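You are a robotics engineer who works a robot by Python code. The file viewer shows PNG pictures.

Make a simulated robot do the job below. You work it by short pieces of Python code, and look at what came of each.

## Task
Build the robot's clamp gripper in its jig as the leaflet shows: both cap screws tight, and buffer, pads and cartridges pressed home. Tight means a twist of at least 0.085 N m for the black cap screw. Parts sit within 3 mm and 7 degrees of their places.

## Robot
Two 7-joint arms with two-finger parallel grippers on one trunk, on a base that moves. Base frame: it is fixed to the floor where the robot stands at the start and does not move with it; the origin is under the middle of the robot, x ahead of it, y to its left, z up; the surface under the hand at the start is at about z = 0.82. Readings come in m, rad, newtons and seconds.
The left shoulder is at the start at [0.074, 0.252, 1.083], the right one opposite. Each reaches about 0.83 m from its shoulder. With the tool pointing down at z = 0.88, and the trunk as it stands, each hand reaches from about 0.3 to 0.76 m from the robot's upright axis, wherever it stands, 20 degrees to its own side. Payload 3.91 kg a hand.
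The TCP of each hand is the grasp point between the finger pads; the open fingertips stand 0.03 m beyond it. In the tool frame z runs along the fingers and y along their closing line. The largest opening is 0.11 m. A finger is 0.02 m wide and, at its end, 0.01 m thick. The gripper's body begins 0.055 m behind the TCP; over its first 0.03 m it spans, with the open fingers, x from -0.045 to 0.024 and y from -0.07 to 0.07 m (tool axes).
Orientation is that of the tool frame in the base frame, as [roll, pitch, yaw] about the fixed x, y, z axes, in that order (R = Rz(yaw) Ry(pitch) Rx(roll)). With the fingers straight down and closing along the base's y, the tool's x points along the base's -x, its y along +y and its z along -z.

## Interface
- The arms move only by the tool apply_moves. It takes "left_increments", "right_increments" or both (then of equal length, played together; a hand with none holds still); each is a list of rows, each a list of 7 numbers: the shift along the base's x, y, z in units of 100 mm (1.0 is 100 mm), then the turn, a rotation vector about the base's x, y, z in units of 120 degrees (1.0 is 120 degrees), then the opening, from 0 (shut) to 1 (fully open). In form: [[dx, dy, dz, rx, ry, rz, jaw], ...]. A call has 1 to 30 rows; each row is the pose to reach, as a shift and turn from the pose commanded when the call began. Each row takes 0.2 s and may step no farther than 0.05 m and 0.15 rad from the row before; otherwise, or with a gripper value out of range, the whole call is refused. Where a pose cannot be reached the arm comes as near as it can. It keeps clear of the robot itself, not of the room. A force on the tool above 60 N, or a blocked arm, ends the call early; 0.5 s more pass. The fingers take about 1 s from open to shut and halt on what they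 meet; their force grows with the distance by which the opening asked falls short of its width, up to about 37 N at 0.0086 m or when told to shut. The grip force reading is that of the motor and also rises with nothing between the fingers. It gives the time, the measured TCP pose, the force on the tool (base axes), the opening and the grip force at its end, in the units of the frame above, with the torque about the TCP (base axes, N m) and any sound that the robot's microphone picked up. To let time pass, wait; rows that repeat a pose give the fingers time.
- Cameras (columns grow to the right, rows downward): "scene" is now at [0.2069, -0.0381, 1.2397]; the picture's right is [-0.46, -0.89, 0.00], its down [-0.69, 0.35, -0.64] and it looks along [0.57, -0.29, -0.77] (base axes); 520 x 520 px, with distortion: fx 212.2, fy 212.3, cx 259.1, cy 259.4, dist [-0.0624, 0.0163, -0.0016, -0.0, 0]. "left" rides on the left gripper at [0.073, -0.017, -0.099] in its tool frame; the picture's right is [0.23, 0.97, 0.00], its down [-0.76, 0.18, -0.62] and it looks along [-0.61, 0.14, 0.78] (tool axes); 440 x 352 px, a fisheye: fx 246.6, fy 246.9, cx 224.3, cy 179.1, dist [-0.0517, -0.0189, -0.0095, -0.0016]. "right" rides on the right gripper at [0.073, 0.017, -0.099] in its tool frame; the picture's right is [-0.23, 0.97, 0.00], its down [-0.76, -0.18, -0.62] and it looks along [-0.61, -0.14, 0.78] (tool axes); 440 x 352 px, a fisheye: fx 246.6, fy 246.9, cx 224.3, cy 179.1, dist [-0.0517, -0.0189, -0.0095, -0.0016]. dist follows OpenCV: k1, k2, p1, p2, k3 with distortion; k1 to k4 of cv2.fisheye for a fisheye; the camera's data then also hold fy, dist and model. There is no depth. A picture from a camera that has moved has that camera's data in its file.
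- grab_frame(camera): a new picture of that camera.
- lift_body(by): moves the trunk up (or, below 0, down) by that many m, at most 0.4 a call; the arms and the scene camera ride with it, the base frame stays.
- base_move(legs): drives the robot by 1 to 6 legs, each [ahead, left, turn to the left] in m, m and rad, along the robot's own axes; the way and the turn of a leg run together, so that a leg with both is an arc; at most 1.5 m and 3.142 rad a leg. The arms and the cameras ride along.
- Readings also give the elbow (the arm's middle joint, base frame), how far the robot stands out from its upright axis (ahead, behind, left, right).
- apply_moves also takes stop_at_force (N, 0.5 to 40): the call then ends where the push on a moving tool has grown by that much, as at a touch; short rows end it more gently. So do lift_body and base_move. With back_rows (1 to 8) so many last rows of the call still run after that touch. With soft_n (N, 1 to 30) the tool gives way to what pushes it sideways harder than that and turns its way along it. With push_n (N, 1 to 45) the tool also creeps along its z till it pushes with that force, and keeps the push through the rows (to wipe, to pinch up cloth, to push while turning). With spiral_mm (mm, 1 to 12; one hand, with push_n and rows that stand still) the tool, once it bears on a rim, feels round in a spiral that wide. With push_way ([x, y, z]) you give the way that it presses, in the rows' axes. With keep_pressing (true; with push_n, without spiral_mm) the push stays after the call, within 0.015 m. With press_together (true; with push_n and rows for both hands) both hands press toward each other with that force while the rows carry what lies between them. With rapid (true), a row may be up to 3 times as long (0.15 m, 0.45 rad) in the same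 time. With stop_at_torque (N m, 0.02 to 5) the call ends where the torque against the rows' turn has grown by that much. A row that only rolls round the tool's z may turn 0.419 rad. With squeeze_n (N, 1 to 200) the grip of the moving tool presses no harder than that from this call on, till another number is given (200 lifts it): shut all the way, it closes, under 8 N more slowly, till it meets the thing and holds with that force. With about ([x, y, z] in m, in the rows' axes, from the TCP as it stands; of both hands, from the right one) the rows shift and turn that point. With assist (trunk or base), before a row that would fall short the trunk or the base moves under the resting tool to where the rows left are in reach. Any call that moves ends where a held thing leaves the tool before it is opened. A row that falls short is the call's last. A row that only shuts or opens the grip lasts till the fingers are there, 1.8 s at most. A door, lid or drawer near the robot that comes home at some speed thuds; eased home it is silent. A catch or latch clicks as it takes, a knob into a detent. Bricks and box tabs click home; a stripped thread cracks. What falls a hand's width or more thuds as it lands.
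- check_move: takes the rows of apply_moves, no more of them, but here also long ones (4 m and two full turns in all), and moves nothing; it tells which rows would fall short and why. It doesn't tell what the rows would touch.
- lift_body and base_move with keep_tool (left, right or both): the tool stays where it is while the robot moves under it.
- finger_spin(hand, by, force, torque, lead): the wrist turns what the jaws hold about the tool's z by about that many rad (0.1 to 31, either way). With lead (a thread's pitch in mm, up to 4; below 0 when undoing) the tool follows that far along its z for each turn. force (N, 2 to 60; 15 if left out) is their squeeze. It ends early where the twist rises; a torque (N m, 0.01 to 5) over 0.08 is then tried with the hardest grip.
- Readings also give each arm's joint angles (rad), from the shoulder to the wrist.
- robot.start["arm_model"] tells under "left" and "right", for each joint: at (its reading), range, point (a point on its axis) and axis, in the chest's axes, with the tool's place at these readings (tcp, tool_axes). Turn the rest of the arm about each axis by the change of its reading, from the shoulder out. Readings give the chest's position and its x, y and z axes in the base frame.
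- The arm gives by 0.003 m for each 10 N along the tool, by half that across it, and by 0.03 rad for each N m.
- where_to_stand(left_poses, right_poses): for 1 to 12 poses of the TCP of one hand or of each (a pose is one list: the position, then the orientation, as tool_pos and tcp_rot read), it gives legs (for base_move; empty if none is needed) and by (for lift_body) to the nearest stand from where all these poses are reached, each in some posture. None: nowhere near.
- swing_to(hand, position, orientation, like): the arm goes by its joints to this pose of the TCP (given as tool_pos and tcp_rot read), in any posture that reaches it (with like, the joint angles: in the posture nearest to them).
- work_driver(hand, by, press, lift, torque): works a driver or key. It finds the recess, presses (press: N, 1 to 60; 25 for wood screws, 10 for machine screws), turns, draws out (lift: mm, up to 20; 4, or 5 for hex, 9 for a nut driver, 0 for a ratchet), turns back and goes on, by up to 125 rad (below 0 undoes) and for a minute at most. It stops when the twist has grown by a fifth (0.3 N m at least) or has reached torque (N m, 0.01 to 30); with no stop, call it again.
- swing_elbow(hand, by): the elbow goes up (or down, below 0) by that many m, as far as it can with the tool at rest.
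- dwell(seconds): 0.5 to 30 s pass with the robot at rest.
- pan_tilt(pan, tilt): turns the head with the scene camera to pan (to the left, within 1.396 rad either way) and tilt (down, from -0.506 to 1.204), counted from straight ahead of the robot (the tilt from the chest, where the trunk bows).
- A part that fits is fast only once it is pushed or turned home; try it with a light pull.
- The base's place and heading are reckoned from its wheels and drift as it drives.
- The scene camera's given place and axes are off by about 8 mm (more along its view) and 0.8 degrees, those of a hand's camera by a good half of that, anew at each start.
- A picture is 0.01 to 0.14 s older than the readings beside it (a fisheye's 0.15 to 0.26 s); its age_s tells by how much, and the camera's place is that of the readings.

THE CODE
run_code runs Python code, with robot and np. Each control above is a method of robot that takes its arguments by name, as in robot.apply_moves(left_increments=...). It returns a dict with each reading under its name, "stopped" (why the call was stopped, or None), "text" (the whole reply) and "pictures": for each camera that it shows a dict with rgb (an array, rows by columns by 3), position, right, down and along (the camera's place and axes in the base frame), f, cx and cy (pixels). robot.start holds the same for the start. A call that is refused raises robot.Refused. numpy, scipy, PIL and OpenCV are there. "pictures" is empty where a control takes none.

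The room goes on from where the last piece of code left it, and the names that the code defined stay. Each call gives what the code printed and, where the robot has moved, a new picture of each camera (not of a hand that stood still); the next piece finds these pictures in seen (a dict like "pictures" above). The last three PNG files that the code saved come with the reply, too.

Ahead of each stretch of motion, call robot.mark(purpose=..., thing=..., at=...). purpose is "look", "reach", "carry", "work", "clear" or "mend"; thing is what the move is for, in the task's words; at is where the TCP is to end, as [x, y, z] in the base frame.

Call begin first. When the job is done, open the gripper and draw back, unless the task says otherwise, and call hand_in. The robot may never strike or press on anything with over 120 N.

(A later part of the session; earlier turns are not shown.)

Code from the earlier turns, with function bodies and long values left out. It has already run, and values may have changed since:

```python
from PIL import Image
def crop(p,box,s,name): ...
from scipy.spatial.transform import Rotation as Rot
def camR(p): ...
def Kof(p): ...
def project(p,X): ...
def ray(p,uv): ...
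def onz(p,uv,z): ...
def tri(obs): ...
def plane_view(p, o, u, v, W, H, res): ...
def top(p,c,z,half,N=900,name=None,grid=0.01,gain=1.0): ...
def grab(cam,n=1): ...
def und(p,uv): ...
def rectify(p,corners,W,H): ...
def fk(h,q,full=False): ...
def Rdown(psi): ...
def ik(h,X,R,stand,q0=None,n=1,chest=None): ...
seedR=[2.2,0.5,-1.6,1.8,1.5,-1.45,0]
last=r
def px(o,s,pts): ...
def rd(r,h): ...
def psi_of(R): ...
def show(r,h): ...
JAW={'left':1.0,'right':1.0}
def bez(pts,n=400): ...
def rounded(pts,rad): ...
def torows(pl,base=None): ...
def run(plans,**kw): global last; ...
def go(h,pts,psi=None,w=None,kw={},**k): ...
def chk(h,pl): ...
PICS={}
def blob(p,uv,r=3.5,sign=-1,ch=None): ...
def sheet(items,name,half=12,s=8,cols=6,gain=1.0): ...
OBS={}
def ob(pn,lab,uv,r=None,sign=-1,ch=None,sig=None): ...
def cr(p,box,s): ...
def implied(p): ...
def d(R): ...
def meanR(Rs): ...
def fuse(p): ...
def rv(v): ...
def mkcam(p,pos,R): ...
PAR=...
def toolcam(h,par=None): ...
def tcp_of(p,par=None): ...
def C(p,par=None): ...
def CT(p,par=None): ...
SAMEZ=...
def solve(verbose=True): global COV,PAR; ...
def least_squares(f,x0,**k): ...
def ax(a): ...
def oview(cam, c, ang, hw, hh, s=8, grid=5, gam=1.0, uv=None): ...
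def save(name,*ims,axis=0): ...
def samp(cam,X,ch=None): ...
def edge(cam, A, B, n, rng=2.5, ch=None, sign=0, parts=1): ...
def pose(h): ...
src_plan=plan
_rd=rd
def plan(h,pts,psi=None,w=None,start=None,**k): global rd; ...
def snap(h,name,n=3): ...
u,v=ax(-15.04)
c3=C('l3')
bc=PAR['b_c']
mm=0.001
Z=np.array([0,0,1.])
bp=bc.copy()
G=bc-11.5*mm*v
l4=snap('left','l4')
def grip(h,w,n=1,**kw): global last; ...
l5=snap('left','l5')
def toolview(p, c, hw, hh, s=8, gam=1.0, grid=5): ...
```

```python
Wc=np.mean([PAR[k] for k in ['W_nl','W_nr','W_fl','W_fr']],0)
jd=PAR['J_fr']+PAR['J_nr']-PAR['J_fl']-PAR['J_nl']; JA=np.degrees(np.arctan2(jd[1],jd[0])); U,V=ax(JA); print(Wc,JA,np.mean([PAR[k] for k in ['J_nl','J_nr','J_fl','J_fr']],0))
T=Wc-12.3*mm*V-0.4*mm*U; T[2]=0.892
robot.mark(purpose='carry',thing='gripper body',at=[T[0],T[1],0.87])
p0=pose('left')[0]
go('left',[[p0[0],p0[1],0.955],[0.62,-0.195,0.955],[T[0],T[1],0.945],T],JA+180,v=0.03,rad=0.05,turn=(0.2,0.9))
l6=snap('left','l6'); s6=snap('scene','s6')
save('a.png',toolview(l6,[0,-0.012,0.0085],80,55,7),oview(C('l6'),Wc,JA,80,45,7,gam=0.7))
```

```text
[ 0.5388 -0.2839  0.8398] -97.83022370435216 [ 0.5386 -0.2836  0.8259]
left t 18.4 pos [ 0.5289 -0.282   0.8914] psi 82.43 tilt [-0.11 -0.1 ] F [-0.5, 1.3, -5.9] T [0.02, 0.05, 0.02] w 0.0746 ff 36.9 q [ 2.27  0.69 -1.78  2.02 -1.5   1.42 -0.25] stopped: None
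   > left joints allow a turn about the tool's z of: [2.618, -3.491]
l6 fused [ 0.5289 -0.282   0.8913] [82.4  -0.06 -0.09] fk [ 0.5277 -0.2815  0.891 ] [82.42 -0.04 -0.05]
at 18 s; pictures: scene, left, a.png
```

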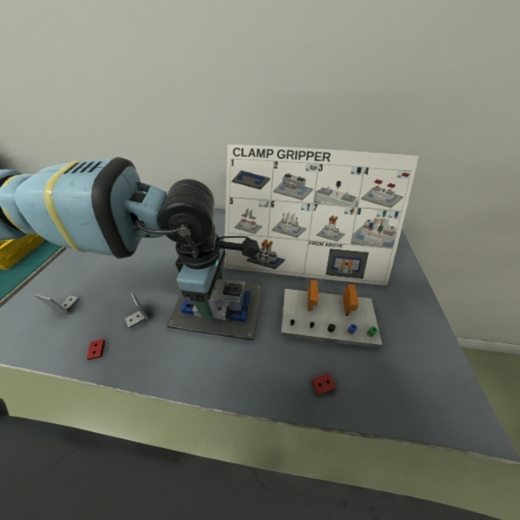

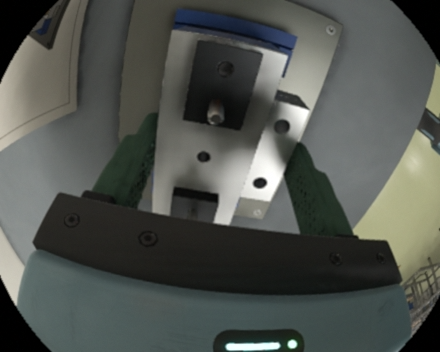

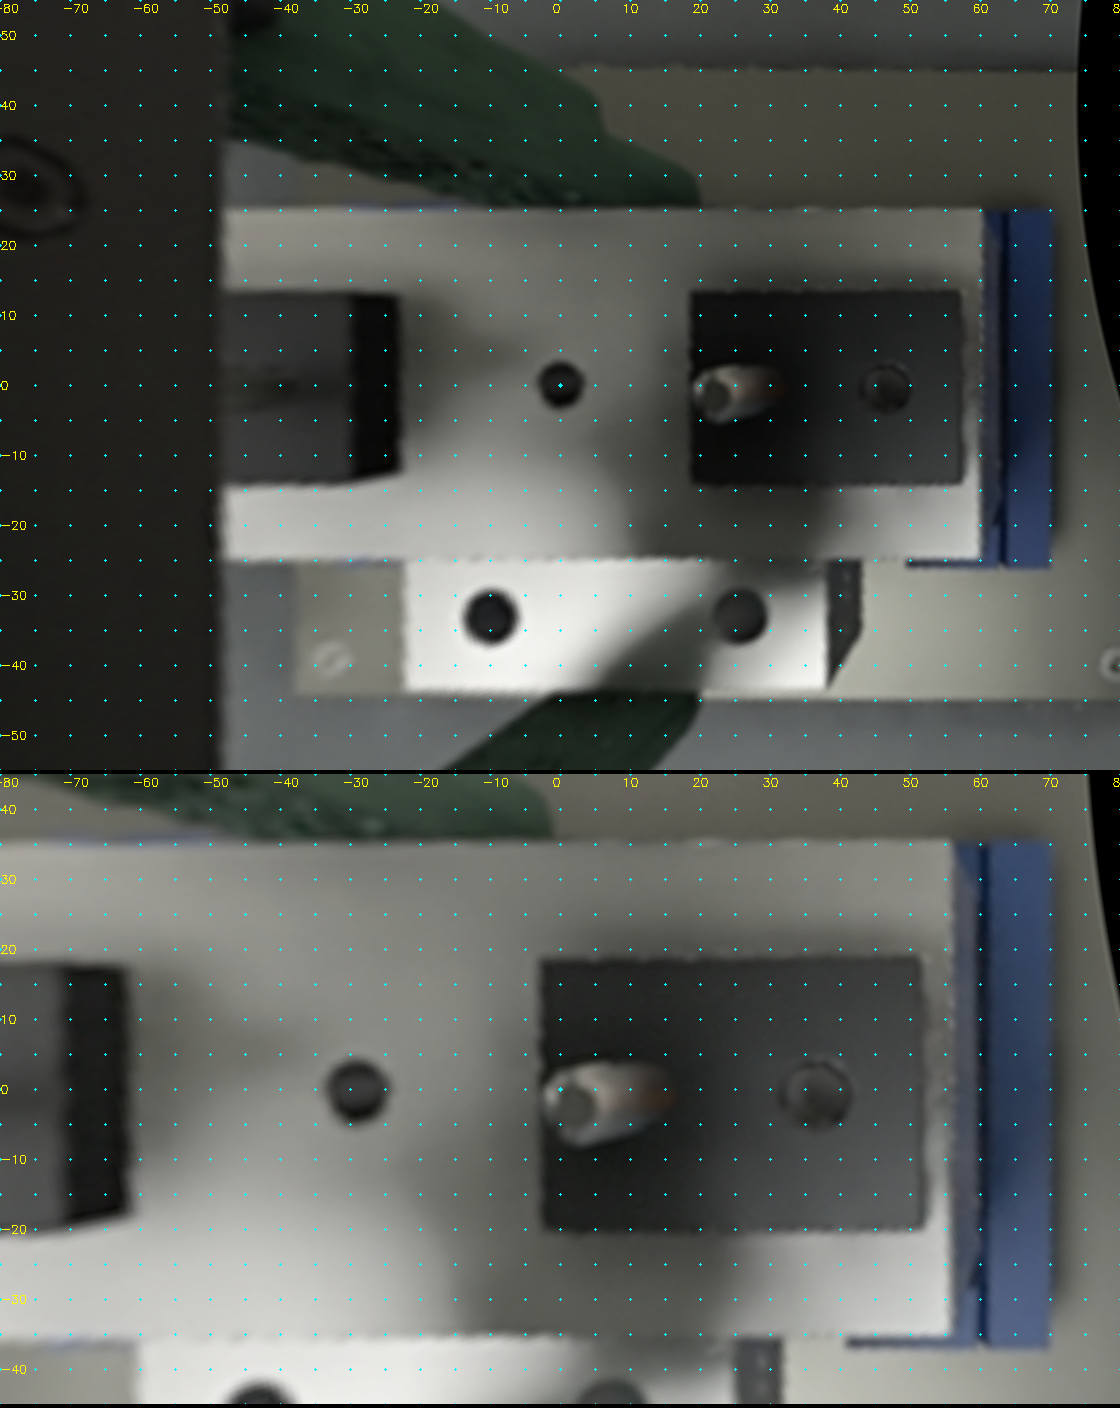

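```python
def pred(pn,lab): return project(C(pn),PAR[lab])
print(ob('l6','J_nl',(258,213),6,sign=1),ob('l6','J_nr',(331,30),7,sign=1))
c6=C('l6')
def JP(u_,v_,z=None): 
    p=Wc+u_*mm*U+v_*mm*V
    if z is not None: p[2]=z
    return p
for cam in [C('l2'),c6]:
    print(edge(cam,JP(71,-33),JP(71,33),U,ch=0,parts=3),edge(cam,JP(45,-36),JP(68,-36),V,ch=0),edge(cam,JP(62,36),JP(69,36),V,ch=[1,0,-1]))
sheet([('l6',l,OBS[('l6',l)][0]) for l in ['J_nl','J_nr']]+[('l6',l,pred('l6',l)) for l in ['W_fr','W_nr']],'a.png')
solve(False); t6,R6=tcp_of(l6); print(t6,d(R6),PAR['e_l6']*1000)
Wc=np.mean([PAR[k] for k in ['W_nl','W_nr','W_fl','W_fr']],0); Jc=np.mean([PAR[k] for k in ['J_nl','J_nr','J_fl','J_fr']],0)
jd=PAR['J_fr']+PAR['J_nr']-PAR['J_fl']-PAR['J_nl']; JA=np.degrees(np.arctan2(jd[1],jd[0])); U,V=ax(JA); print(Wc,Jc,JA)
for cam in [C('l2'),C('l6')]:
    print(edge(cam,JP(71,-33),JP(71,33),U,ch=0,parts=3),edge(cam,JP(45,-36),JP(68,-36),V,ch=0),edge(cam,JP(62,36),JP(69,36),V,ch=[1,0,-1]))
print(edge(C('l2'),JP(-71,-33),JP(-71,33),U,ch=[1,0,-1],parts=3))
def juv(p): return np.round(np.r_[(p-Wc)@U,(p-Wc)@V,p[2]]*1000,2)
print('body centre',juv(t6+R6@[0,-0.0122,0.0085]),'Jc',juv(Jc))
```

```text
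[257.0793 212.1073] [329.402   31.1089]
[1.72 1.88 1.82] 0.16 0.55
[0.97 1.1  1.  ] -1.07 -0.57
left [-3.5 -0.6  3.3 -2.3  1.8  5.4] +- [0.4 0.2 0.6 1.8 1.3 1.2]
right [4.4 4.7 1.9 1.8 8.7 2.2] +- [0.4 0.3 0.6 2.4 1.8 1.3]
scene [-6.4  2.7  1.4 -8.4  2.1  5.8] +- [1.  1.4 0.8 2.8 1.8 1.5]
odo [ 2.1  3.  -0.1] +- [0.7 1.1 1.6]
tool [  9.3  29.8  23.4  45.1  24.7 -62.9] +- [0.2 0.5 0.5 0.5 0.3 0.7]
[ 0.5292 -0.283   0.8911] [82.44 -0.05 -0.13] [ 0.2458 -1.076  -0.157  -0.6981 -0.2081  0.6432]
[ 0.5386 -0.2835  0.8401] [ 0.5384 -0.283   0.8262] -97.90166152909208
[1.72 1.89 1.82] 0.18 0.57
[2.   2.08 1.97] -0.29 0.07
[-0.52 -0.63 -0.77]
body centre [  0.84   2.82 882.63] Jc [ -0.43  -0.3  826.2 ]
at 18 s; pictures: a.png
```

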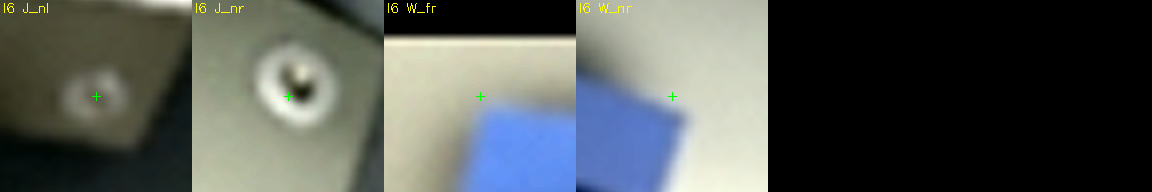

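```python
ob('l6','J_nr',(330.35,29.6),sig=0.4); ob('l6','J_nl',(256.9,212.1),sig=0.4)
solve(False); t6,R6=tcp_of(l6); print(t6,d(R6),PAR['e_l6']*1000)
def setjig():
    global Wc,Jc,JA,U,V
    Wc=np.mean([PAR[k] for k in ['W_nl','W_nr','W_fl','W_fr']],0); Jc=np.mean([PAR[k] for k in ['J_nl','J_nr','J_fl','J_fr']],0)
    Wc[:2]=(Wc[:2]+2*Jc[:2])/3
    jd=PAR['J_fr']+PAR['J_nr']-PAR['J_fl']-PAR['J_nl']; JA=np.degrees(np.arctan2(jd[1],jd[0])); U,V=ax(JA); print(Wc,Jc,JA)
setjig()
B=[-1,0,1]
def jigedges(cam): return edge(cam,JP(71,-33),JP(71,33),U,ch=B,parts=3),edge(cam,JP(45,-36),JP(68,-36),V,ch=B),edge(cam,JP(62,36),JP(69,36),V,ch=B)
print(jigedges(C('l2')),edge(C('l2'),JP(-71,-33),JP(-71,33),U,ch=B,parts=3),jigedges(C('l6')))
print('body centre',juv(t6+R6@[0,-0.0122,0.0085]))
T=JP(0,-12.2,0.8865)
run({'left':plan('left',[T],JA+180.05,start=(t6,R6))})
l7=snap('left','l7'); print(jigedges(C('l7')),juv(l7['T0'][0]+l7['T0'][1]@[0,-0.0122,0.0085]))
```

```text
left [-3.6 -0.6  3.4 -2.5  1.9  5. ] +- [0.4 0.2 0.6 1.8 1.3 1.2]
right [4.3 4.6 2.  1.3 8.8 2.3] +- [0.4 0.3 0.6 2.4 1.8 1.3]
scene [-6.1  2.6  1.6 -8.2  1.7  5.5] +- [1.  1.4 0.8 2.8 1.9 1.5]
odo [2.  2.5 0.1] +- [0.7 1.1 1.6]
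tool [  9.3  29.8  23.4  45.   24.7 -62.9] +- [0.2 0.5 0.5 0.5 0.3 0.7]
[ 0.5292 -0.2825  0.8909] [82.44 -0.05 -0.12] [ 0.2218 -0.548  -0.3574 -0.3822 -0.2877  0.6427]
[ 0.5385 -0.2835  0.8402] [ 0.5384 -0.2833  0.8265] -97.92183100539226
(array([ 0.21,  0.08, -0.05]), np.float64(0.48), np.float64(0.78)) [-0.28 -0.41 -0.58] (array([0.1 , 0.11, 0.05]), np.float64(-0.21), np.float64(0.08))
body centre [  0.29   2.87 882.43]
left t 19.1 pos [ 0.5251 -0.2811  0.8871] psi 82.43 tilt [-0.11 -0.1 ] F [0.5, -0.1, -6.9] T [0.05, 0.05, 0.0] w 0.0746 ff 36.7 q [ 2.27  0.69 -1.78  2.03 -1.51  1.42 -0.24] stopped: None
   > left joints allow a turn about the tool's z of: [2.618, -3.491]
l7 fused [ 0.526  -0.2807  0.8869] [82.42 -0.05 -0.14] fk [ 0.5256 -0.2802  0.888 ] [82.49  0.02 -0.11]
(array([-1.06, -1.02, -1.06]), np.float64(-0.1), np.float64(-0.53)) [ -1.05  -0.57 878.42]
at 19 s; pictures: scene, left
```

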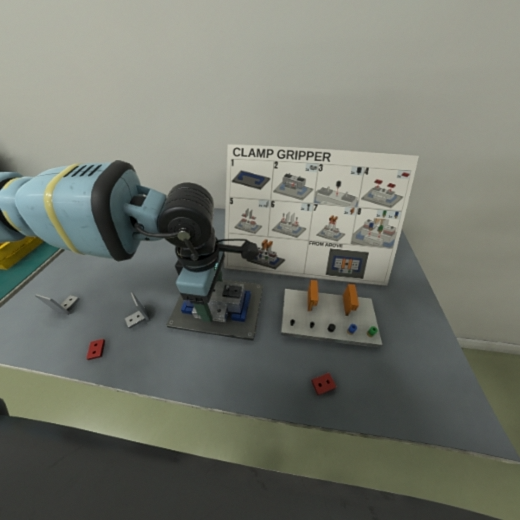

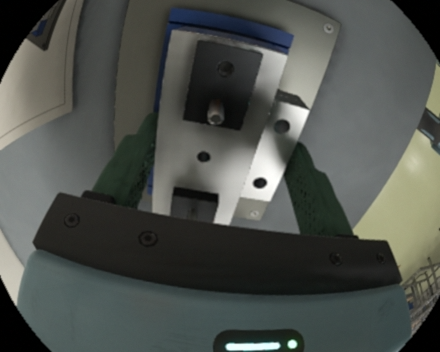

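```python
def rel(h,dv,dpsi=0,n=2,w=None,rot=None,**kw):
    j0=JAW[h]; j1=j0 if w is None else w/0.11; r_=np.array([0,0,np.radians(dpsi)]) if rot is None else np.array(rot)
    return run({h:[(np.array(dv,float)*k/n,Rot.from_rotvec(r_*k/n),j0+(j1-j0)*k/n) for k in range(1,n+1)]},**kw)
rel('left',0.2*mm*V-20*mm*Z,-0.3,n=7,stop_at_force=8)
l8=snap('left','l8'); print(jigedges(C('l8')),juv(l8['T0'][0]+l8['T0'][1]@[0,-0.0122,0.0085]))
```

```text
left t 21.2 pos [ 0.5248 -0.2815  0.8735] psi 81.97 tilt [ 0.71 -0.1 ] F [2.2, -0.7, -5.3] T [0.06, -0.09, -0.06] w 0.0746 ff 36.7 q [ 2.24  0.69 -1.79  2.04 -1.55  1.4  -0.24] stopped: stopped in row 7 (left hand): the force on the tool changed by as much as was asked; the commanded pose now lies on the row's line, as far along as the tool got
   > left joints allow a turn about the tool's z of: [2.618, -3.142]
   > stopped in row 7 (left hand): the force on the tool changed by as much as was asked; the commanded pose now lies on the row's line, as far along as the tool got
l8 fused [ 0.5251 -0.2808  0.8739] [81.9   0.63 -0.15] fk [ 0.5249 -0.2808  0.8735] [81.82  0.59 -0.11]
(array([-0.5 , -0.46, -0.46]), np.float64(-0.99), np.float64(-0.07)) [ -0.7   -1.34 865.53]
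at 21 s; pictures: scene, left
```

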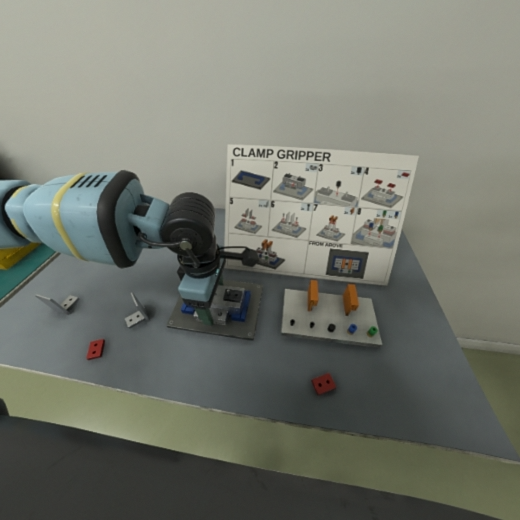

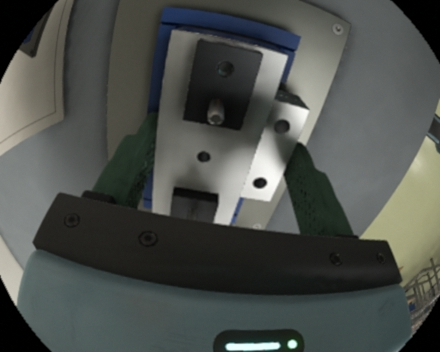

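```python
rel('left',0.4*mm*V-2.5*mm*Z,n=2)
l9=snap('left','l9'); s9=snap('scene','s9'); crop(s9,(160,250,270,350),8,'a.png')
```

```text
left t 21.8 pos [ 0.5248 -0.2815  0.8735] psi 81.97 tilt [ 0.71 -0.1 ] F [-1.2, 0.1, -0.5] T [0.0, -0.13, 0.0] w 0.0746 ff 37.0 q [ 2.24  0.69 -1.79  2.04 -1.55  1.4  -0.24] stopped: None
   > left joints allow a turn about the tool's z of: [2.618, -3.142]
l9 fused [ 0.5251 -0.2808  0.8739] [81.9   0.62 -0.15] fk [ 0.5249 -0.2807  0.8738] [81.77  0.63 -0.11]
at 22 s; pictures: scene, a.png
```

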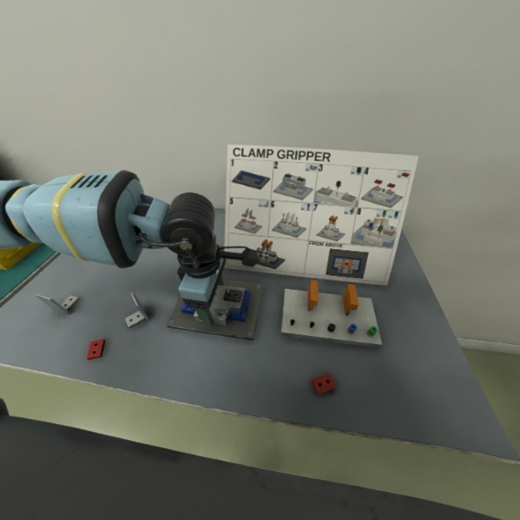

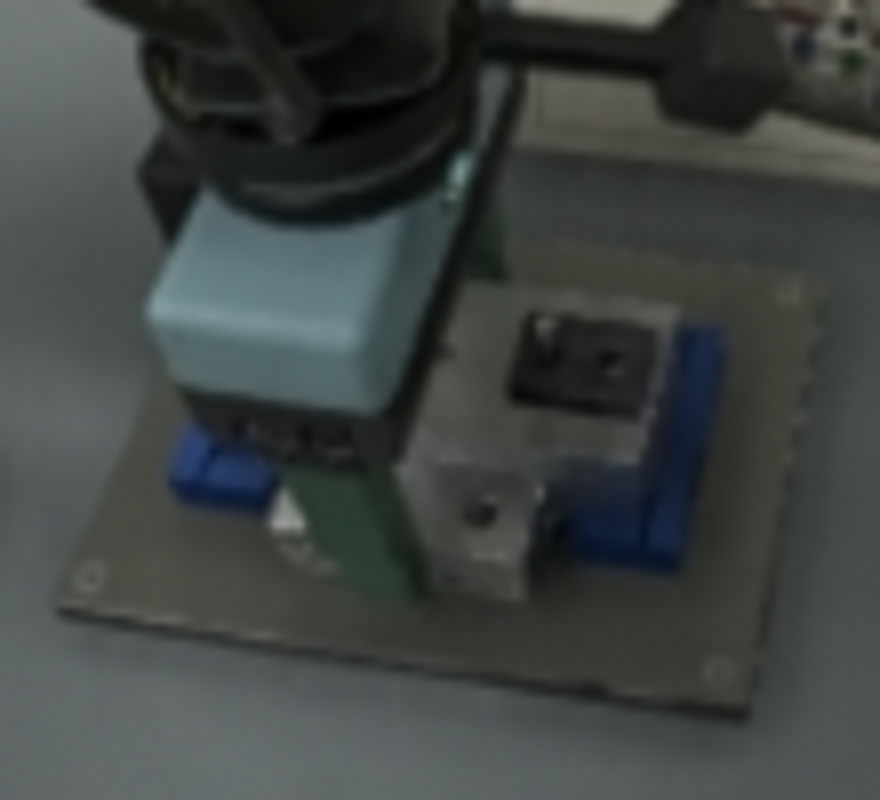

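```python
l9=snap('left','l9',6)
im=np.array(cr(l9,(100,0,360,240),4.5)); Image.fromarray((255*(im/255.)**0.6).astype(np.uint8)).save('a.png')
save('b.png',oview(C('l9'),JP(0,0,0.8265),JA,100,75,6,gam=0.7))
print([juv(PAR[k]) for k in ['J_nl','J_nr','J_fl','J_fr']])
```

```text
l9 fused [ 0.5251 -0.2808  0.8739] [81.9   0.62 -0.15] fk [ 0.5249 -0.2807  0.8738] [81.77  0.63 -0.11]
[array([-86.16, -60.99, 826.52]), array([ 86.05, -61.06, 826.48]), array([-86.38,  60.8 , 826.49]), array([ 86.07,  60.86, 826.48])]
at 22 s; pictures: a.png, b.png
```

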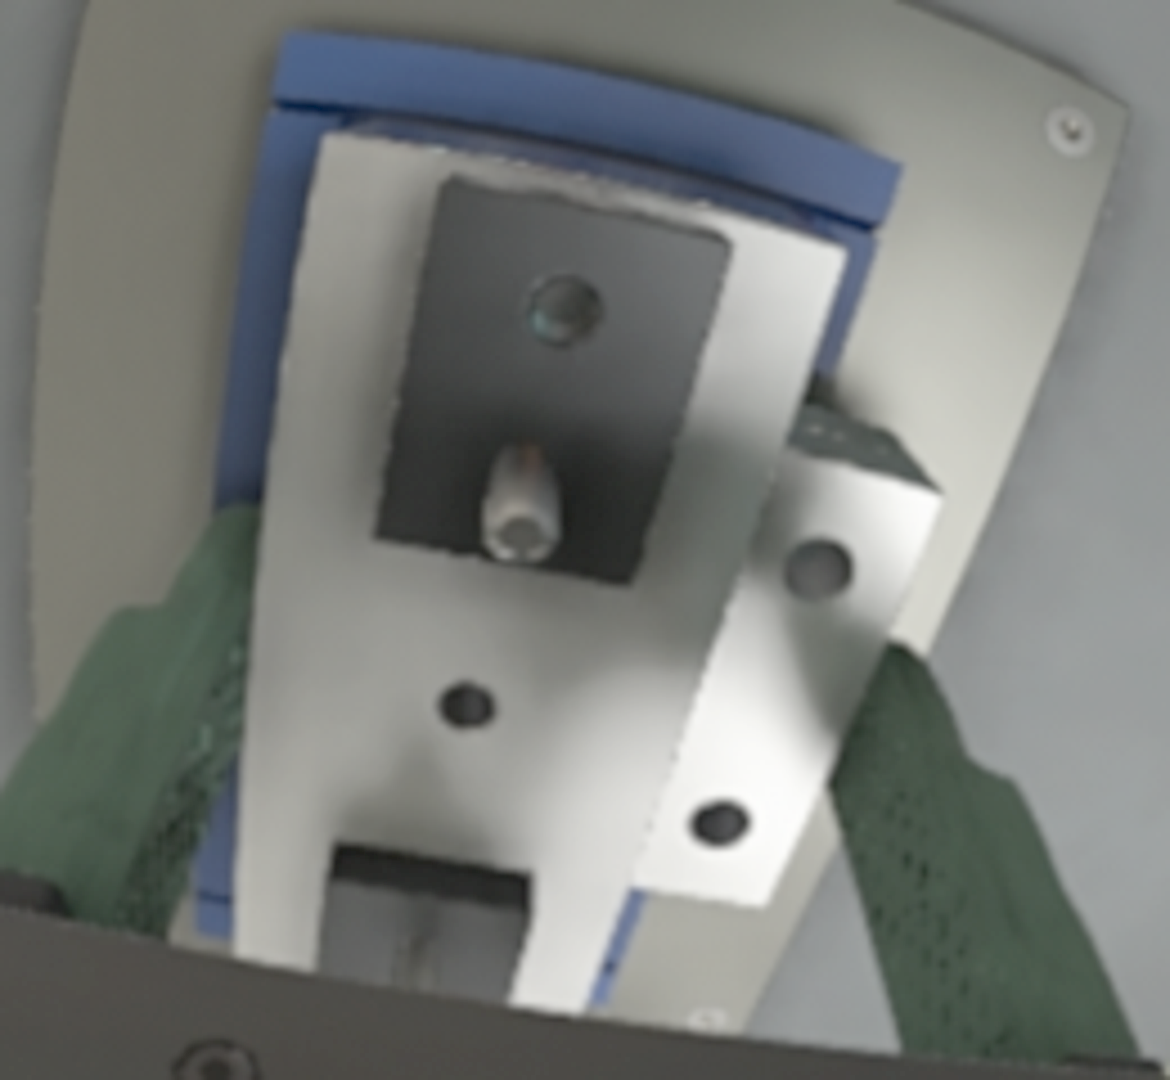

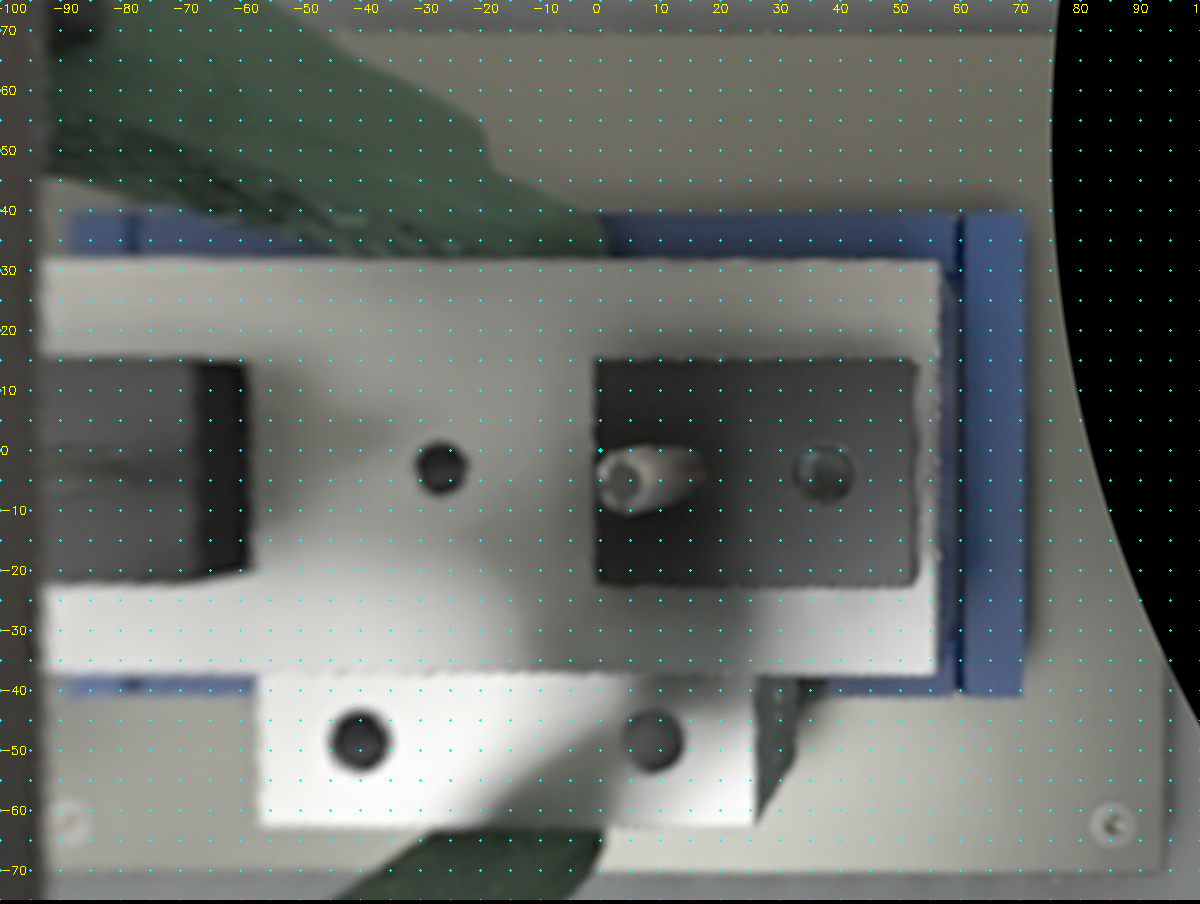

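```python
p0=pose('left')[0]
robot.mark(purpose='clear',thing='gripper body',at=[p0[0],p0[1],0.95])
pl=[(np.zeros(3),Rot.identity(),0.088/0.11)]
JAW['left']=0.088/0.11
pl+=plan('left',[[p0[0],p0[1],0.92],JP(-15,-14,0.945)],JA+180,v=0.025,rad=0.02)
run({'left':pl})
l10=snap('left','l10',5); s10=snap('scene','s10')
save('a.png',oview(C('l10'),JP(0,0,0.862),JA,80,60,8,gam=0.7))
```

```text
left t 24.1 pos [ 0.5254 -0.2674  0.9429] psi 81.91 tilt [-0.52 -0.16] F [0.2, 1.0, 0.0] T [-0.01, -0.02, 0.0] w 0.0878 ff 0.1 q [ 2.34  0.74 -1.69  2.03 -1.4   1.52 -0.3 ] stopped: None
   > left joints allow a turn about the tool's z of: [2.618, -3.316]
l10 fused [ 0.5259 -0.2678  0.9429] [81.89 -0.52 -0.19] fk [ 0.5258 -0.2676  0.9428] [81.81 -0.49 -0.15]
at 24 s; pictures: scene, left, a.png
```

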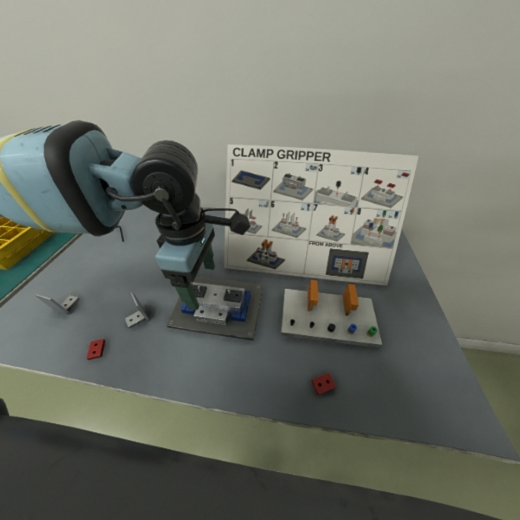

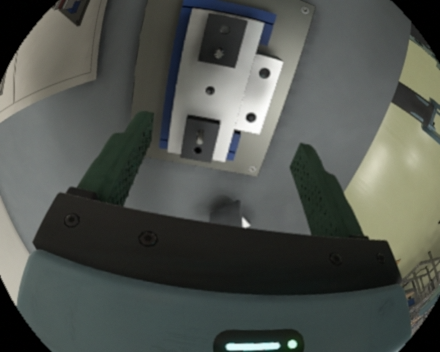

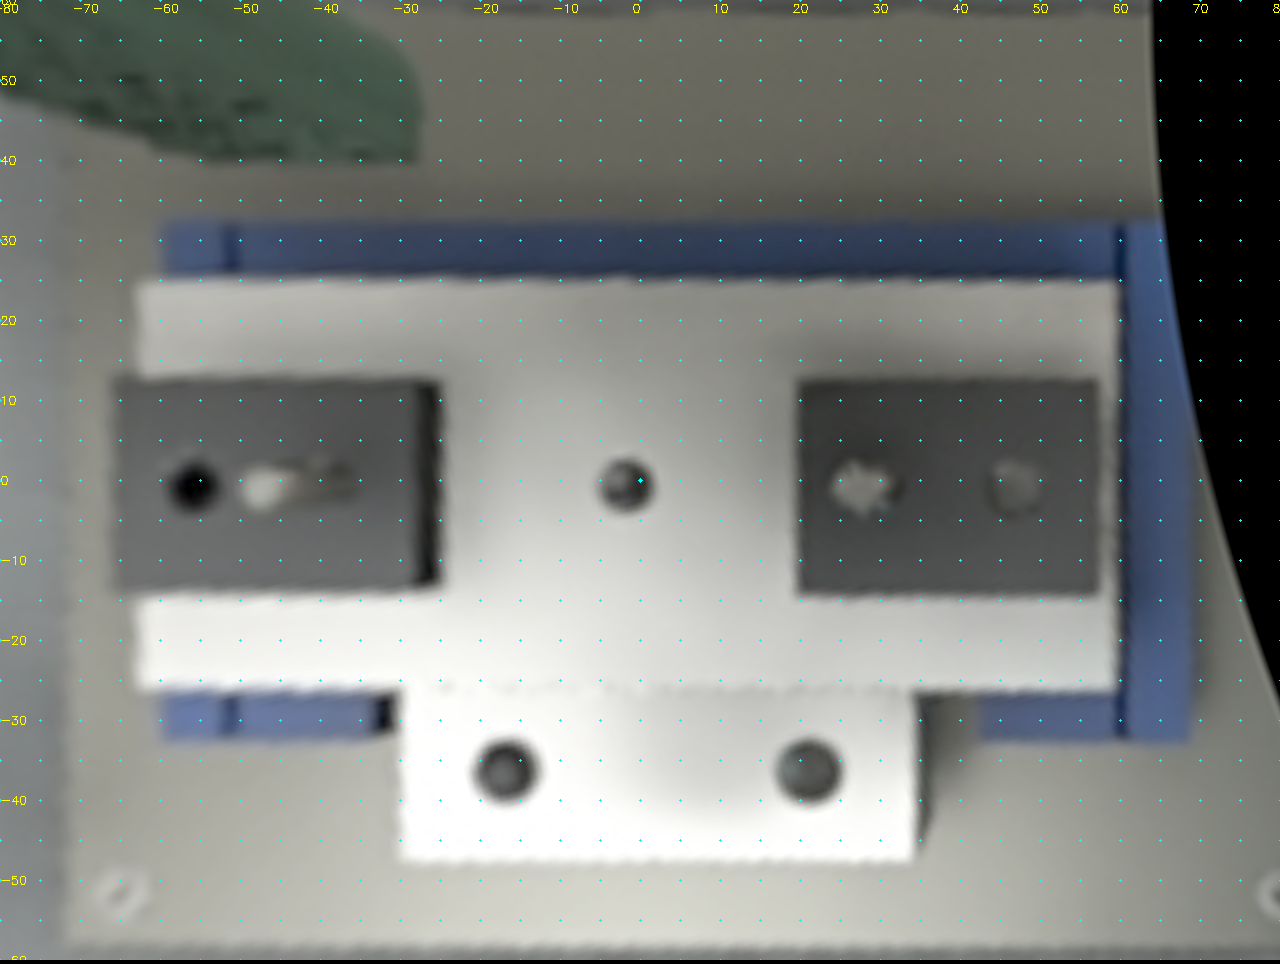

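```python
c=C('l10')
def vpx(cam,u_,v_,z): return project(cam,JP(u_,v_,z))
def fromview(cam,c0,ang,hw,hh,s,xy):
    u,v=ax(ang); return project(cam,np.array(c0)+u*(xy[0]/s-hw)*mm+v*(hh-xy[1]/s)*mm)
fv=lambda xy:fromview(c,JP(0,0,0.862),JA,80,60,8,xy)
for lab,xy in [('B_c',(626,486)),('B_pl',(506,772)),('B_pr',(809,771)),('B_hl',(193,486)),('B_hr',(1014,486))]: ob('l10',lab,fv(xy),sig=0.3)
ob('l10','J_nl',fv((121,895)),sig=0.4); ob('l10','J_nr',(305.5,10),sig=0.4)
for lab,xy in [('B_cfl',(136,283)),('B_cnl',(137,689)),('B_cfr',(1117,280)),('B_cnr',(1117,690))]: ob('l10',lab,fv(xy))
c9=C('l9'); fv9=lambda xy:fromview(c9,JP(0,0,0.8265),JA,100,75,6,xy)
ob('l9','J_nl',fv9((70,822)),sig=0.5); ob('l9','J_nr',fv9((1112,825)),sig=0.4)
ob('l9','W_fr',px((100,0),4.5,(287,30))); ob('l9','W_nr',px((100,0),4.5,(904,165)));ob('l9','W_fl',px((100,0),4.5,(194,934)))
cs=C('s10')
for lab,X in [('B_c',JP(0,-1,0.864)),('B_pl',JP(-20,-38,0.851)),('B_pr',JP(20,-38,0.851))]: ob('s10',lab,project(cs,X),2.8)
for lab in ['J_nl','J_nr','J_fr','spL_near','spL_far','spR_l','spR_r','jA_in','jA_out','jB_in','jB_out']: 
    ob('s10',lab,OBS[('s1',lab)][0],*( (2.6,1) if lab[0]=='J' else (2.3,-1,0)))
sheet([(pn,lab,v[0]) for (pn,lab),v in OBS.items() if pn in('l9','l10','s10')],'a.png',half=8,s=8,cols=10)
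crop(s10,(160,265,270,345),10,'b.png')
```

```text
at 24 s; pictures: a.png, b.png
```

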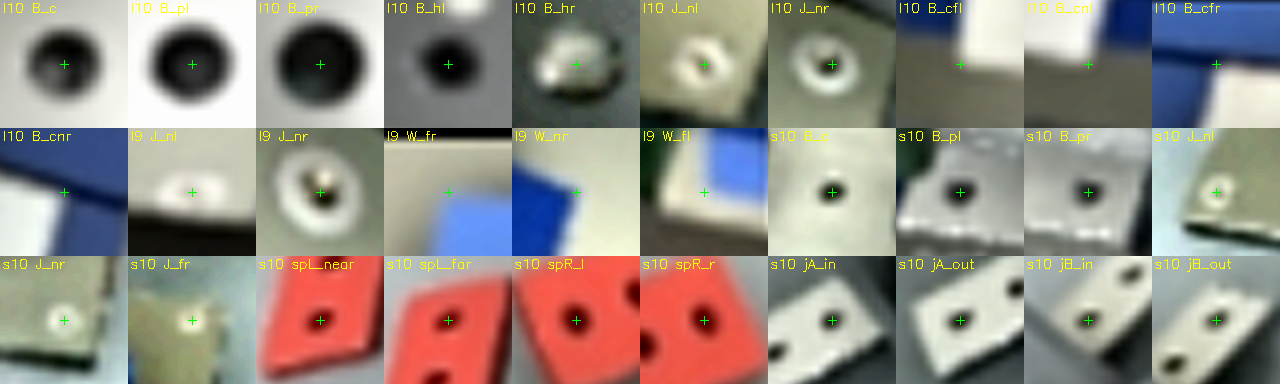

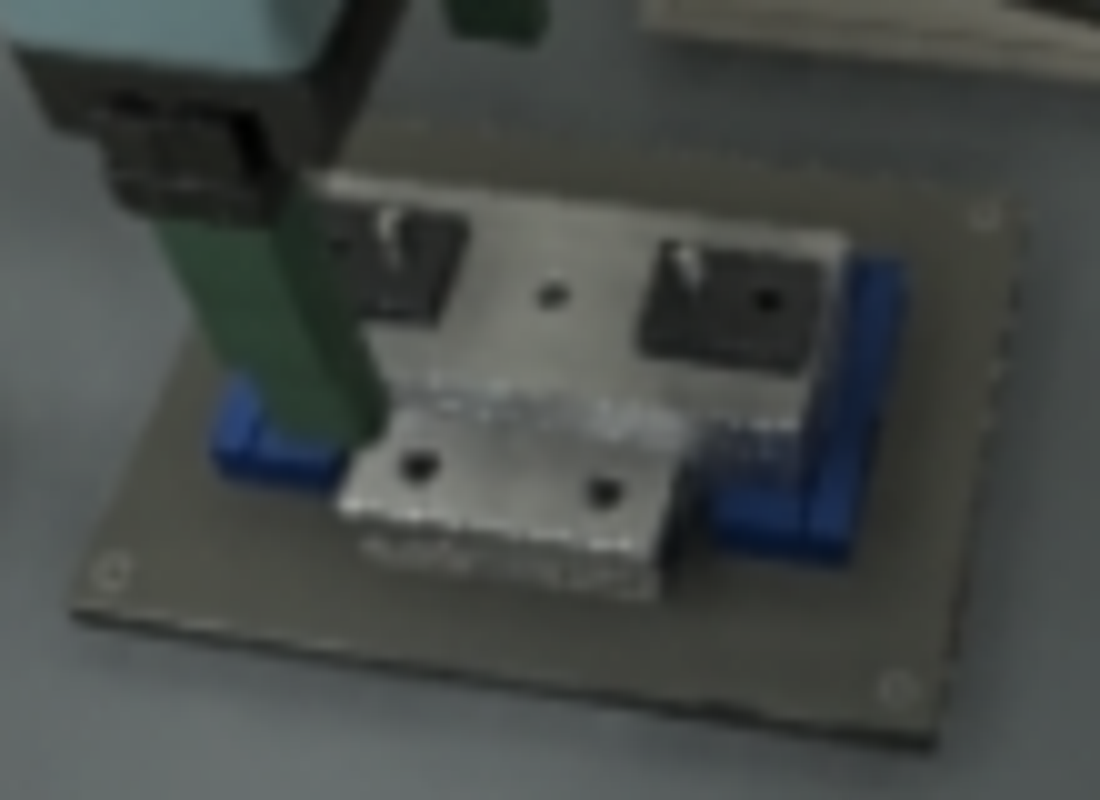

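```python
for l in ['B_cfl','B_cnl','B_cfr','B_cnr']: del OBS[('l10',l)]
OBS[('l10','B_hr')]=(OBS[('l10','B_hr')][0]+[0.3,0.4],0.4)
OBS[('l9','J_nl')]=(OBS[('l9','J_nl')][0]+[0,0.4],0.7)
ob('s10','B_hr',px((160,265),10,(768,299)),sig=0.4); ob('s10','B_hl',px((160,265),10,(341,246)),sig=0.5)
SAMEZ+=[['B_hl','B_hr'],['B_pl','B_pr']]
solve(); setjig()
for k in ['B_c','B_pl','B_pr','B_hl','B_hr','J_nl','W_fl','b_c','b_pfar','spL_far','k_c','T_nl','blue','green']: print(k,juv(PAR[k]),(COV[k]*1000).round(1))
print(juv(tcp_of(l9)[0]),juv(tcp_of(l4)[0]))
# tray items
o=[(C('l1'),px((100,30),5,(1100-704,1050-922))),(C('s1'),px((215,135),5,(584,962))),(C('r1'),px((340,45),6,(329,463))),(C('r0'),px((100,90),4,(264,369)))]
BUF,e=tri(o); print('buffer',BUF,e)
chk('right',plan('right',[[BUF[0]-0.0,BUF[1]-0.0,0.93]],JA+180,0.04))
```

```text
l0 rms 0.29 [] [ 0.2  0.1  0.4 -0.8 -1.1  0. ]
l1 rms 0.26 [] [-0.1  0.4  0.   0.6  0.4  0.4]
l10 rms 0.23 [] [ 0.8 -0.8 -0.8 -0.6 -1.   0.5]
l2 rms 0.38 [] [-0.5  0.5  0.5  0.7  1.  -1.6]
l3 rms 0.29 [] [ 0.5  0.  -0.5 -0.2 -0.4  0.6]
l4 rms 0.18 [] [-0.6  0.2  0.6 -0.3  0.  -0.5]
l6 rms 0.11 [] [-0.1 -0.2  0.1 -0.1  0.1  0.2]
l9 rms 0.29 [] [ 0.2 -0.4 -0.5 -0.2 -0.1  0.7]
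r0 rms 0.23 [] [-0.2  0.1  0.1 -0.1 -0.   0.3]
r1 rms 0.16 [] [-0.   0.1  0.1  0.4  0.  -0. ]
s0 rms 0.20 [] [-0.  -0.2  0.1 -0.8 -0.4  0. ]
s1 rms 0.21 [] [-0.   0.  -0.1  0.3  0.4 -0.2]
s10 rms 0.18 [] [-0.   0.2 -0.1  0.2  0.4  0.1]
left tool [[0.3, -0.1], [0.2, -0.1], [-0.5, 0.3], [-0.4, 0.3], [0.0, -0.0], [0.1, 0.0], [-0.0, 0.1], [0.0, 0.1]]
right tool [[-0.2, -0.7], [0.3, 0.1], [0.1, 0.8], [-0.4, 0.1], [0.1, 0.3], [-0.2, 0.1], [-0.0, -0.1], [-0.0, -0.3]]
left [-3.3 -0.7  3.3 -3.5  2.1  4.9] +- [0.4 0.2 0.6 1.7 1.3 1.2]
right [ 4.6  4.6  1.9  0.4 10.   2.5] +- [0.4 0.3 0.6 2.3 1.7 1.3]
scene [-7.2  2.   1.1 -9.2  2.9  5.5] +- [0.8 1.3 0.8 2.6 1.6 1.4]
odo [ 1.9  2.6 -0.1] +- [0.7 1.  1.5]
tool [  9.4  29.8  23.6  45.1  24.7 -63. ] +- [0.2 0.5 0.5 0.5 0.3 0.6]
[ 0.5382 -0.2832  0.8418] [ 0.5381 -0.283   0.8276] -97.92413615092535
B_c [ -0.15   0.56 863.  ] [0.4 0.5 1.4]
B_pl [-20.   -37.65 850.67] [0.4 0.5 1. ]
B_pr [ 20.17 -37.51 850.67] [0.4 0.4 1. ]
B_hl [-47.76   0.75 872.54] [0.4 0.9 1.4]
B_hr [ 48.13   0.58 872.54] [0.4 0.4 1.4]
J_nl [-86.34 -61.04 827.61] [0.3 0.5 0.8]
W_fl [-70.59  35.96 841.83] [0.5 0.8 1. ]
b_c [-177.71  223.32  852.65] [0.5 0.3 1. ]
b_pfar [-138.34  238.99  839.29] [0.4 0.4 0.9]
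spL_far [-220.68 -133.66  826.14] [0.6 0.7 0.9]
k_c [-416.59  243.62  819.67] [1.  1.3 1.1]
T_nl [149.76 -49.25 832.7 ] [0.8 0.6 1.4]
blue [289.86 -29.18 854.44] [0.7 0.6 1.2]
green [329.75 -29.21 854.44] [0.7 0.6 1.2]
[ -0.23 -13.09 873.42] [-166.33  220.97  861.89]
buffer [ 0.4743 -0.5271  0.8404] [array([ 0.1, -0.6]), array([-0.1,  0.1]), array([-0.2,  0.2]), array([0.1, 0.4])]
14 right hand would fall short: row 14 (row 14: joint 2 at its end (1 is at the shoulder); short by 0.012 m and 0.035 rad; another posture of the arm reaches the last pose; with assist the robot looks for a place from which the rows are in reach)
at 24 s; pictures: scene
```

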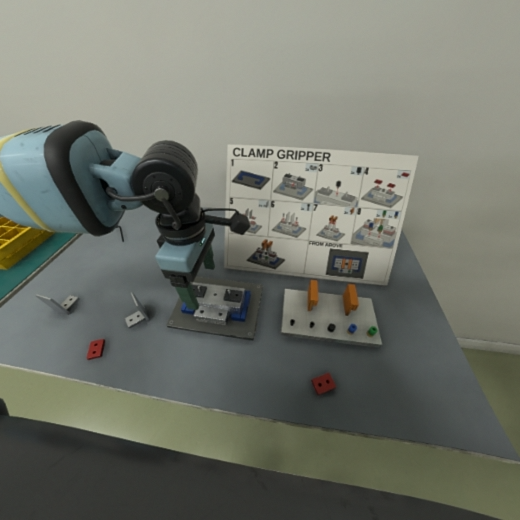

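```python
rot=lambda xy:px((100,30),5,(1100-xy[0],1050-xy[1]))
for nm,a,b,c_ in [('L fl',(480,724),(607,594),(452,742)),('L fr',(514,726),(660,597),(422,748)),('L nr',(516,823),(622,772),(455,612)),('L nl',(480,822),(577,766),(485,606)),
                  ('R fl',(665,744),(875,638),(290,783)),('R fr',(701,746),(922,640),(250,790)),('R nr',(718,845),(907,806),(272,651)),('R nl',(680,845),(858,806),(313,642))]:
    X,e=tri([(C('s1'),px((215,135),5,a)),(C('l1'),rot(b)),(C('r1'),px((340,45),6,c_))]); print(nm,juv(X),np.abs(e).max())
print(juv(BUF))
def chest(): return np.array(last['chest position']),np.array(last['chest axes']).T
def IK(h,X,psi,q0=None):
    if q0 is None:
        q0=list(seedR if h=='right' else [2.2,.5,-1.6,1.8,-1.5,1.45,0]); q0[6]=np.radians(psi-83)*(1 if h=='left' else -1)
    return ik(h,X,Rdown(psi),(0,0,0),q0,chest=chest())
def jpath(h,q1):
    q0=np.array(last[h+'_joint angles']); cp,cR=chest()
    for a in np.linspace(0,1,9):
        p,R,pts=fk(h,q0+a*(q1-q0),True); print(round(a,2),cp+cR@p,d(cR@R),'elbow',(cp+cR@pts[3]).round(2),'wrist',(cp+cR@pts[5]).round(2))
H=np.array([BUF[0]-0.01,BUF[1]-0.01,0.96])
q1,e,m,el=IK('right',H,JA+180); print(q1,e,m); jpath('right',q1)
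```

```text
L fl [201.56  53.89 883.6 ] 0.5
L fr [216.42  55.65 882.41] 0.3
L nr [215.36   2.54 883.31] 1.1
L nl [201.8    0.78 884.97] 0.8
R fl [280.53  53.25 884.83] 0.1
R fr [295.86  54.94 883.37] 0.4
R nr [296.2    4.89 881.84] 0.7
R nl [281.05   2.81 882.96] 0.6
[250.33 -29.61 840.4 ]
[ 2.3783  0.5838 -1.6653  2.0531  1.7952 -1.5164 -0.1135] 0.0006715017888273993 0.46020196029804605
0.0 [ 0.3136 -0.8024  1.0754] [-7.73 -0.   -0.05] elbow [ 0.07 -0.96  1.16] wrist [ 0.31 -0.8   1.27]
0.12 [ 0.3308 -0.7996  1.0467] [-2.45  1.94  9.22] elbow [ 0.07 -0.96  1.11] wrist [ 0.32 -0.83  1.23]
0.25 [ 0.3567 -0.7791  1.0214] [ 5.46  2.68 16.98] elbow [ 0.1  -0.97  1.07] wrist [ 0.35 -0.84  1.2 ]
0.38 [ 0.3864 -0.7426  1.0032] [15.61  1.84 22.39] elbow [ 0.14 -0.96  1.04] wrist [ 0.38 -0.82  1.18]
0.5 [ 0.4139 -0.6944  0.9925] [27.76 -0.25 24.76] elbow [ 0.2  -0.95  1.03] wrist [ 0.41 -0.78  1.16]
0.62 [ 0.4345 -0.6413  0.9864] [41.65 -2.63 23.66] elbow [ 0.25 -0.93  1.04] wrist [ 0.44 -0.72  1.16]
0.75 [ 0.447  -0.5916  0.9804] [56.42 -4.03 18.96] elbow [ 0.3  -0.9   1.06] wrist [ 0.46 -0.65  1.16]
0.88 [ 0.4549 -0.5544  0.9712] [70.46 -3.34 10.87] elbow [ 0.34 -0.87  1.11] wrist [ 0.47 -0.59  1.16]
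1.0 [ 0.4643 -0.5371  0.96  ] [82.08 -0.   -0.  ] elbow [ 0.36 -0.83  1.16] wrist [ 0.46 -0.54  1.15]
at 24 s; pictures: none, as the robot has not moved
```

```python
SL=(PAR['spL_far']+PAR['spL_near'])/2; dd=PAR['spL_far']-PAR['spL_near']; aSL=np.degrees(np.arctan2(dd[1],dd[0])); print(SL,aSL)
pl=plan('left',[[0.45,-0.10,0.95],[SL[0],SL[1],0.90]],aSL,0.05,rad=0.05)
chk('left',pl)
if 'every row' in robot.check_move(left_increments=torows(pl))['text']:
    robot.mark(purpose='reach',thing='red spacer',at=[SL[0],SL[1],0.90])
    run({'left':pl}); l11=snap('left','l11')
    robot.mark(purpose='reach',thing='buffer',at=[BUF[0],BUF[1],0.865])
    H=np.array([BUF[0]-0.003,BUF[1]-0.003,0.945]); q1=IK('right',H,JA+180)[0]
    last=robot.swing_to(hand='right',position=H.tolist(),orientation=Rot.from_matrix(Rdown(JA+180)).as_euler('xyz').tolist(),like=q1.tolist()); show(last,'right')
    r2=snap('right','r2'); s11=snap('scene','s11')
    crop(r2,(60,0,380,250),3.5,'a.png')
    save('b.png',oview(C('l11'),SL,aSL,30,25,16))
```

```text
[ 0.4285 -0.0484  0.8261] 15.945725485300864
11 every row is in reach
left t 26.7 pos [ 0.4286 -0.0492  0.8994] psi 16.02 tilt [0.31 0.18] F [-0.9, 0.9, -0.3] T [-0.01, -0.02, 0.0] w 0.0519 ff 0.0 q [ 2.24  1.58 -1.68  2.44 -1.56  1.59 -1.86] stopped: None
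   > left joints allow a turn about the tool's z of: [1.047, -4.887]
l11 fused [ 0.429  -0.048   0.8994] [16.04  0.26  0.23] fk [ 0.4292 -0.0473  0.8999] [16.1   0.26  0.29]
right t 30.9 pos [ 0.4719 -0.5306  0.9455] psi 81.85 tilt [0.04 0.05] F [-0.4, 0.6, -0.7] T [-0.03, -0.01, 0.01] w 0.1101 ff 0.0 q [ 2.29  0.56 -1.62  2.03  1.73 -1.55 -0.1 ] stopped: None
r2 fused [ 0.472  -0.5312  0.9448] [81.9  -0.04  0.02] fk [ 0.4716 -0.5298  0.9451] [81.85  0.04 -0.03]
at 31 s; pictures: scene, right, left, a.png, b.png
```

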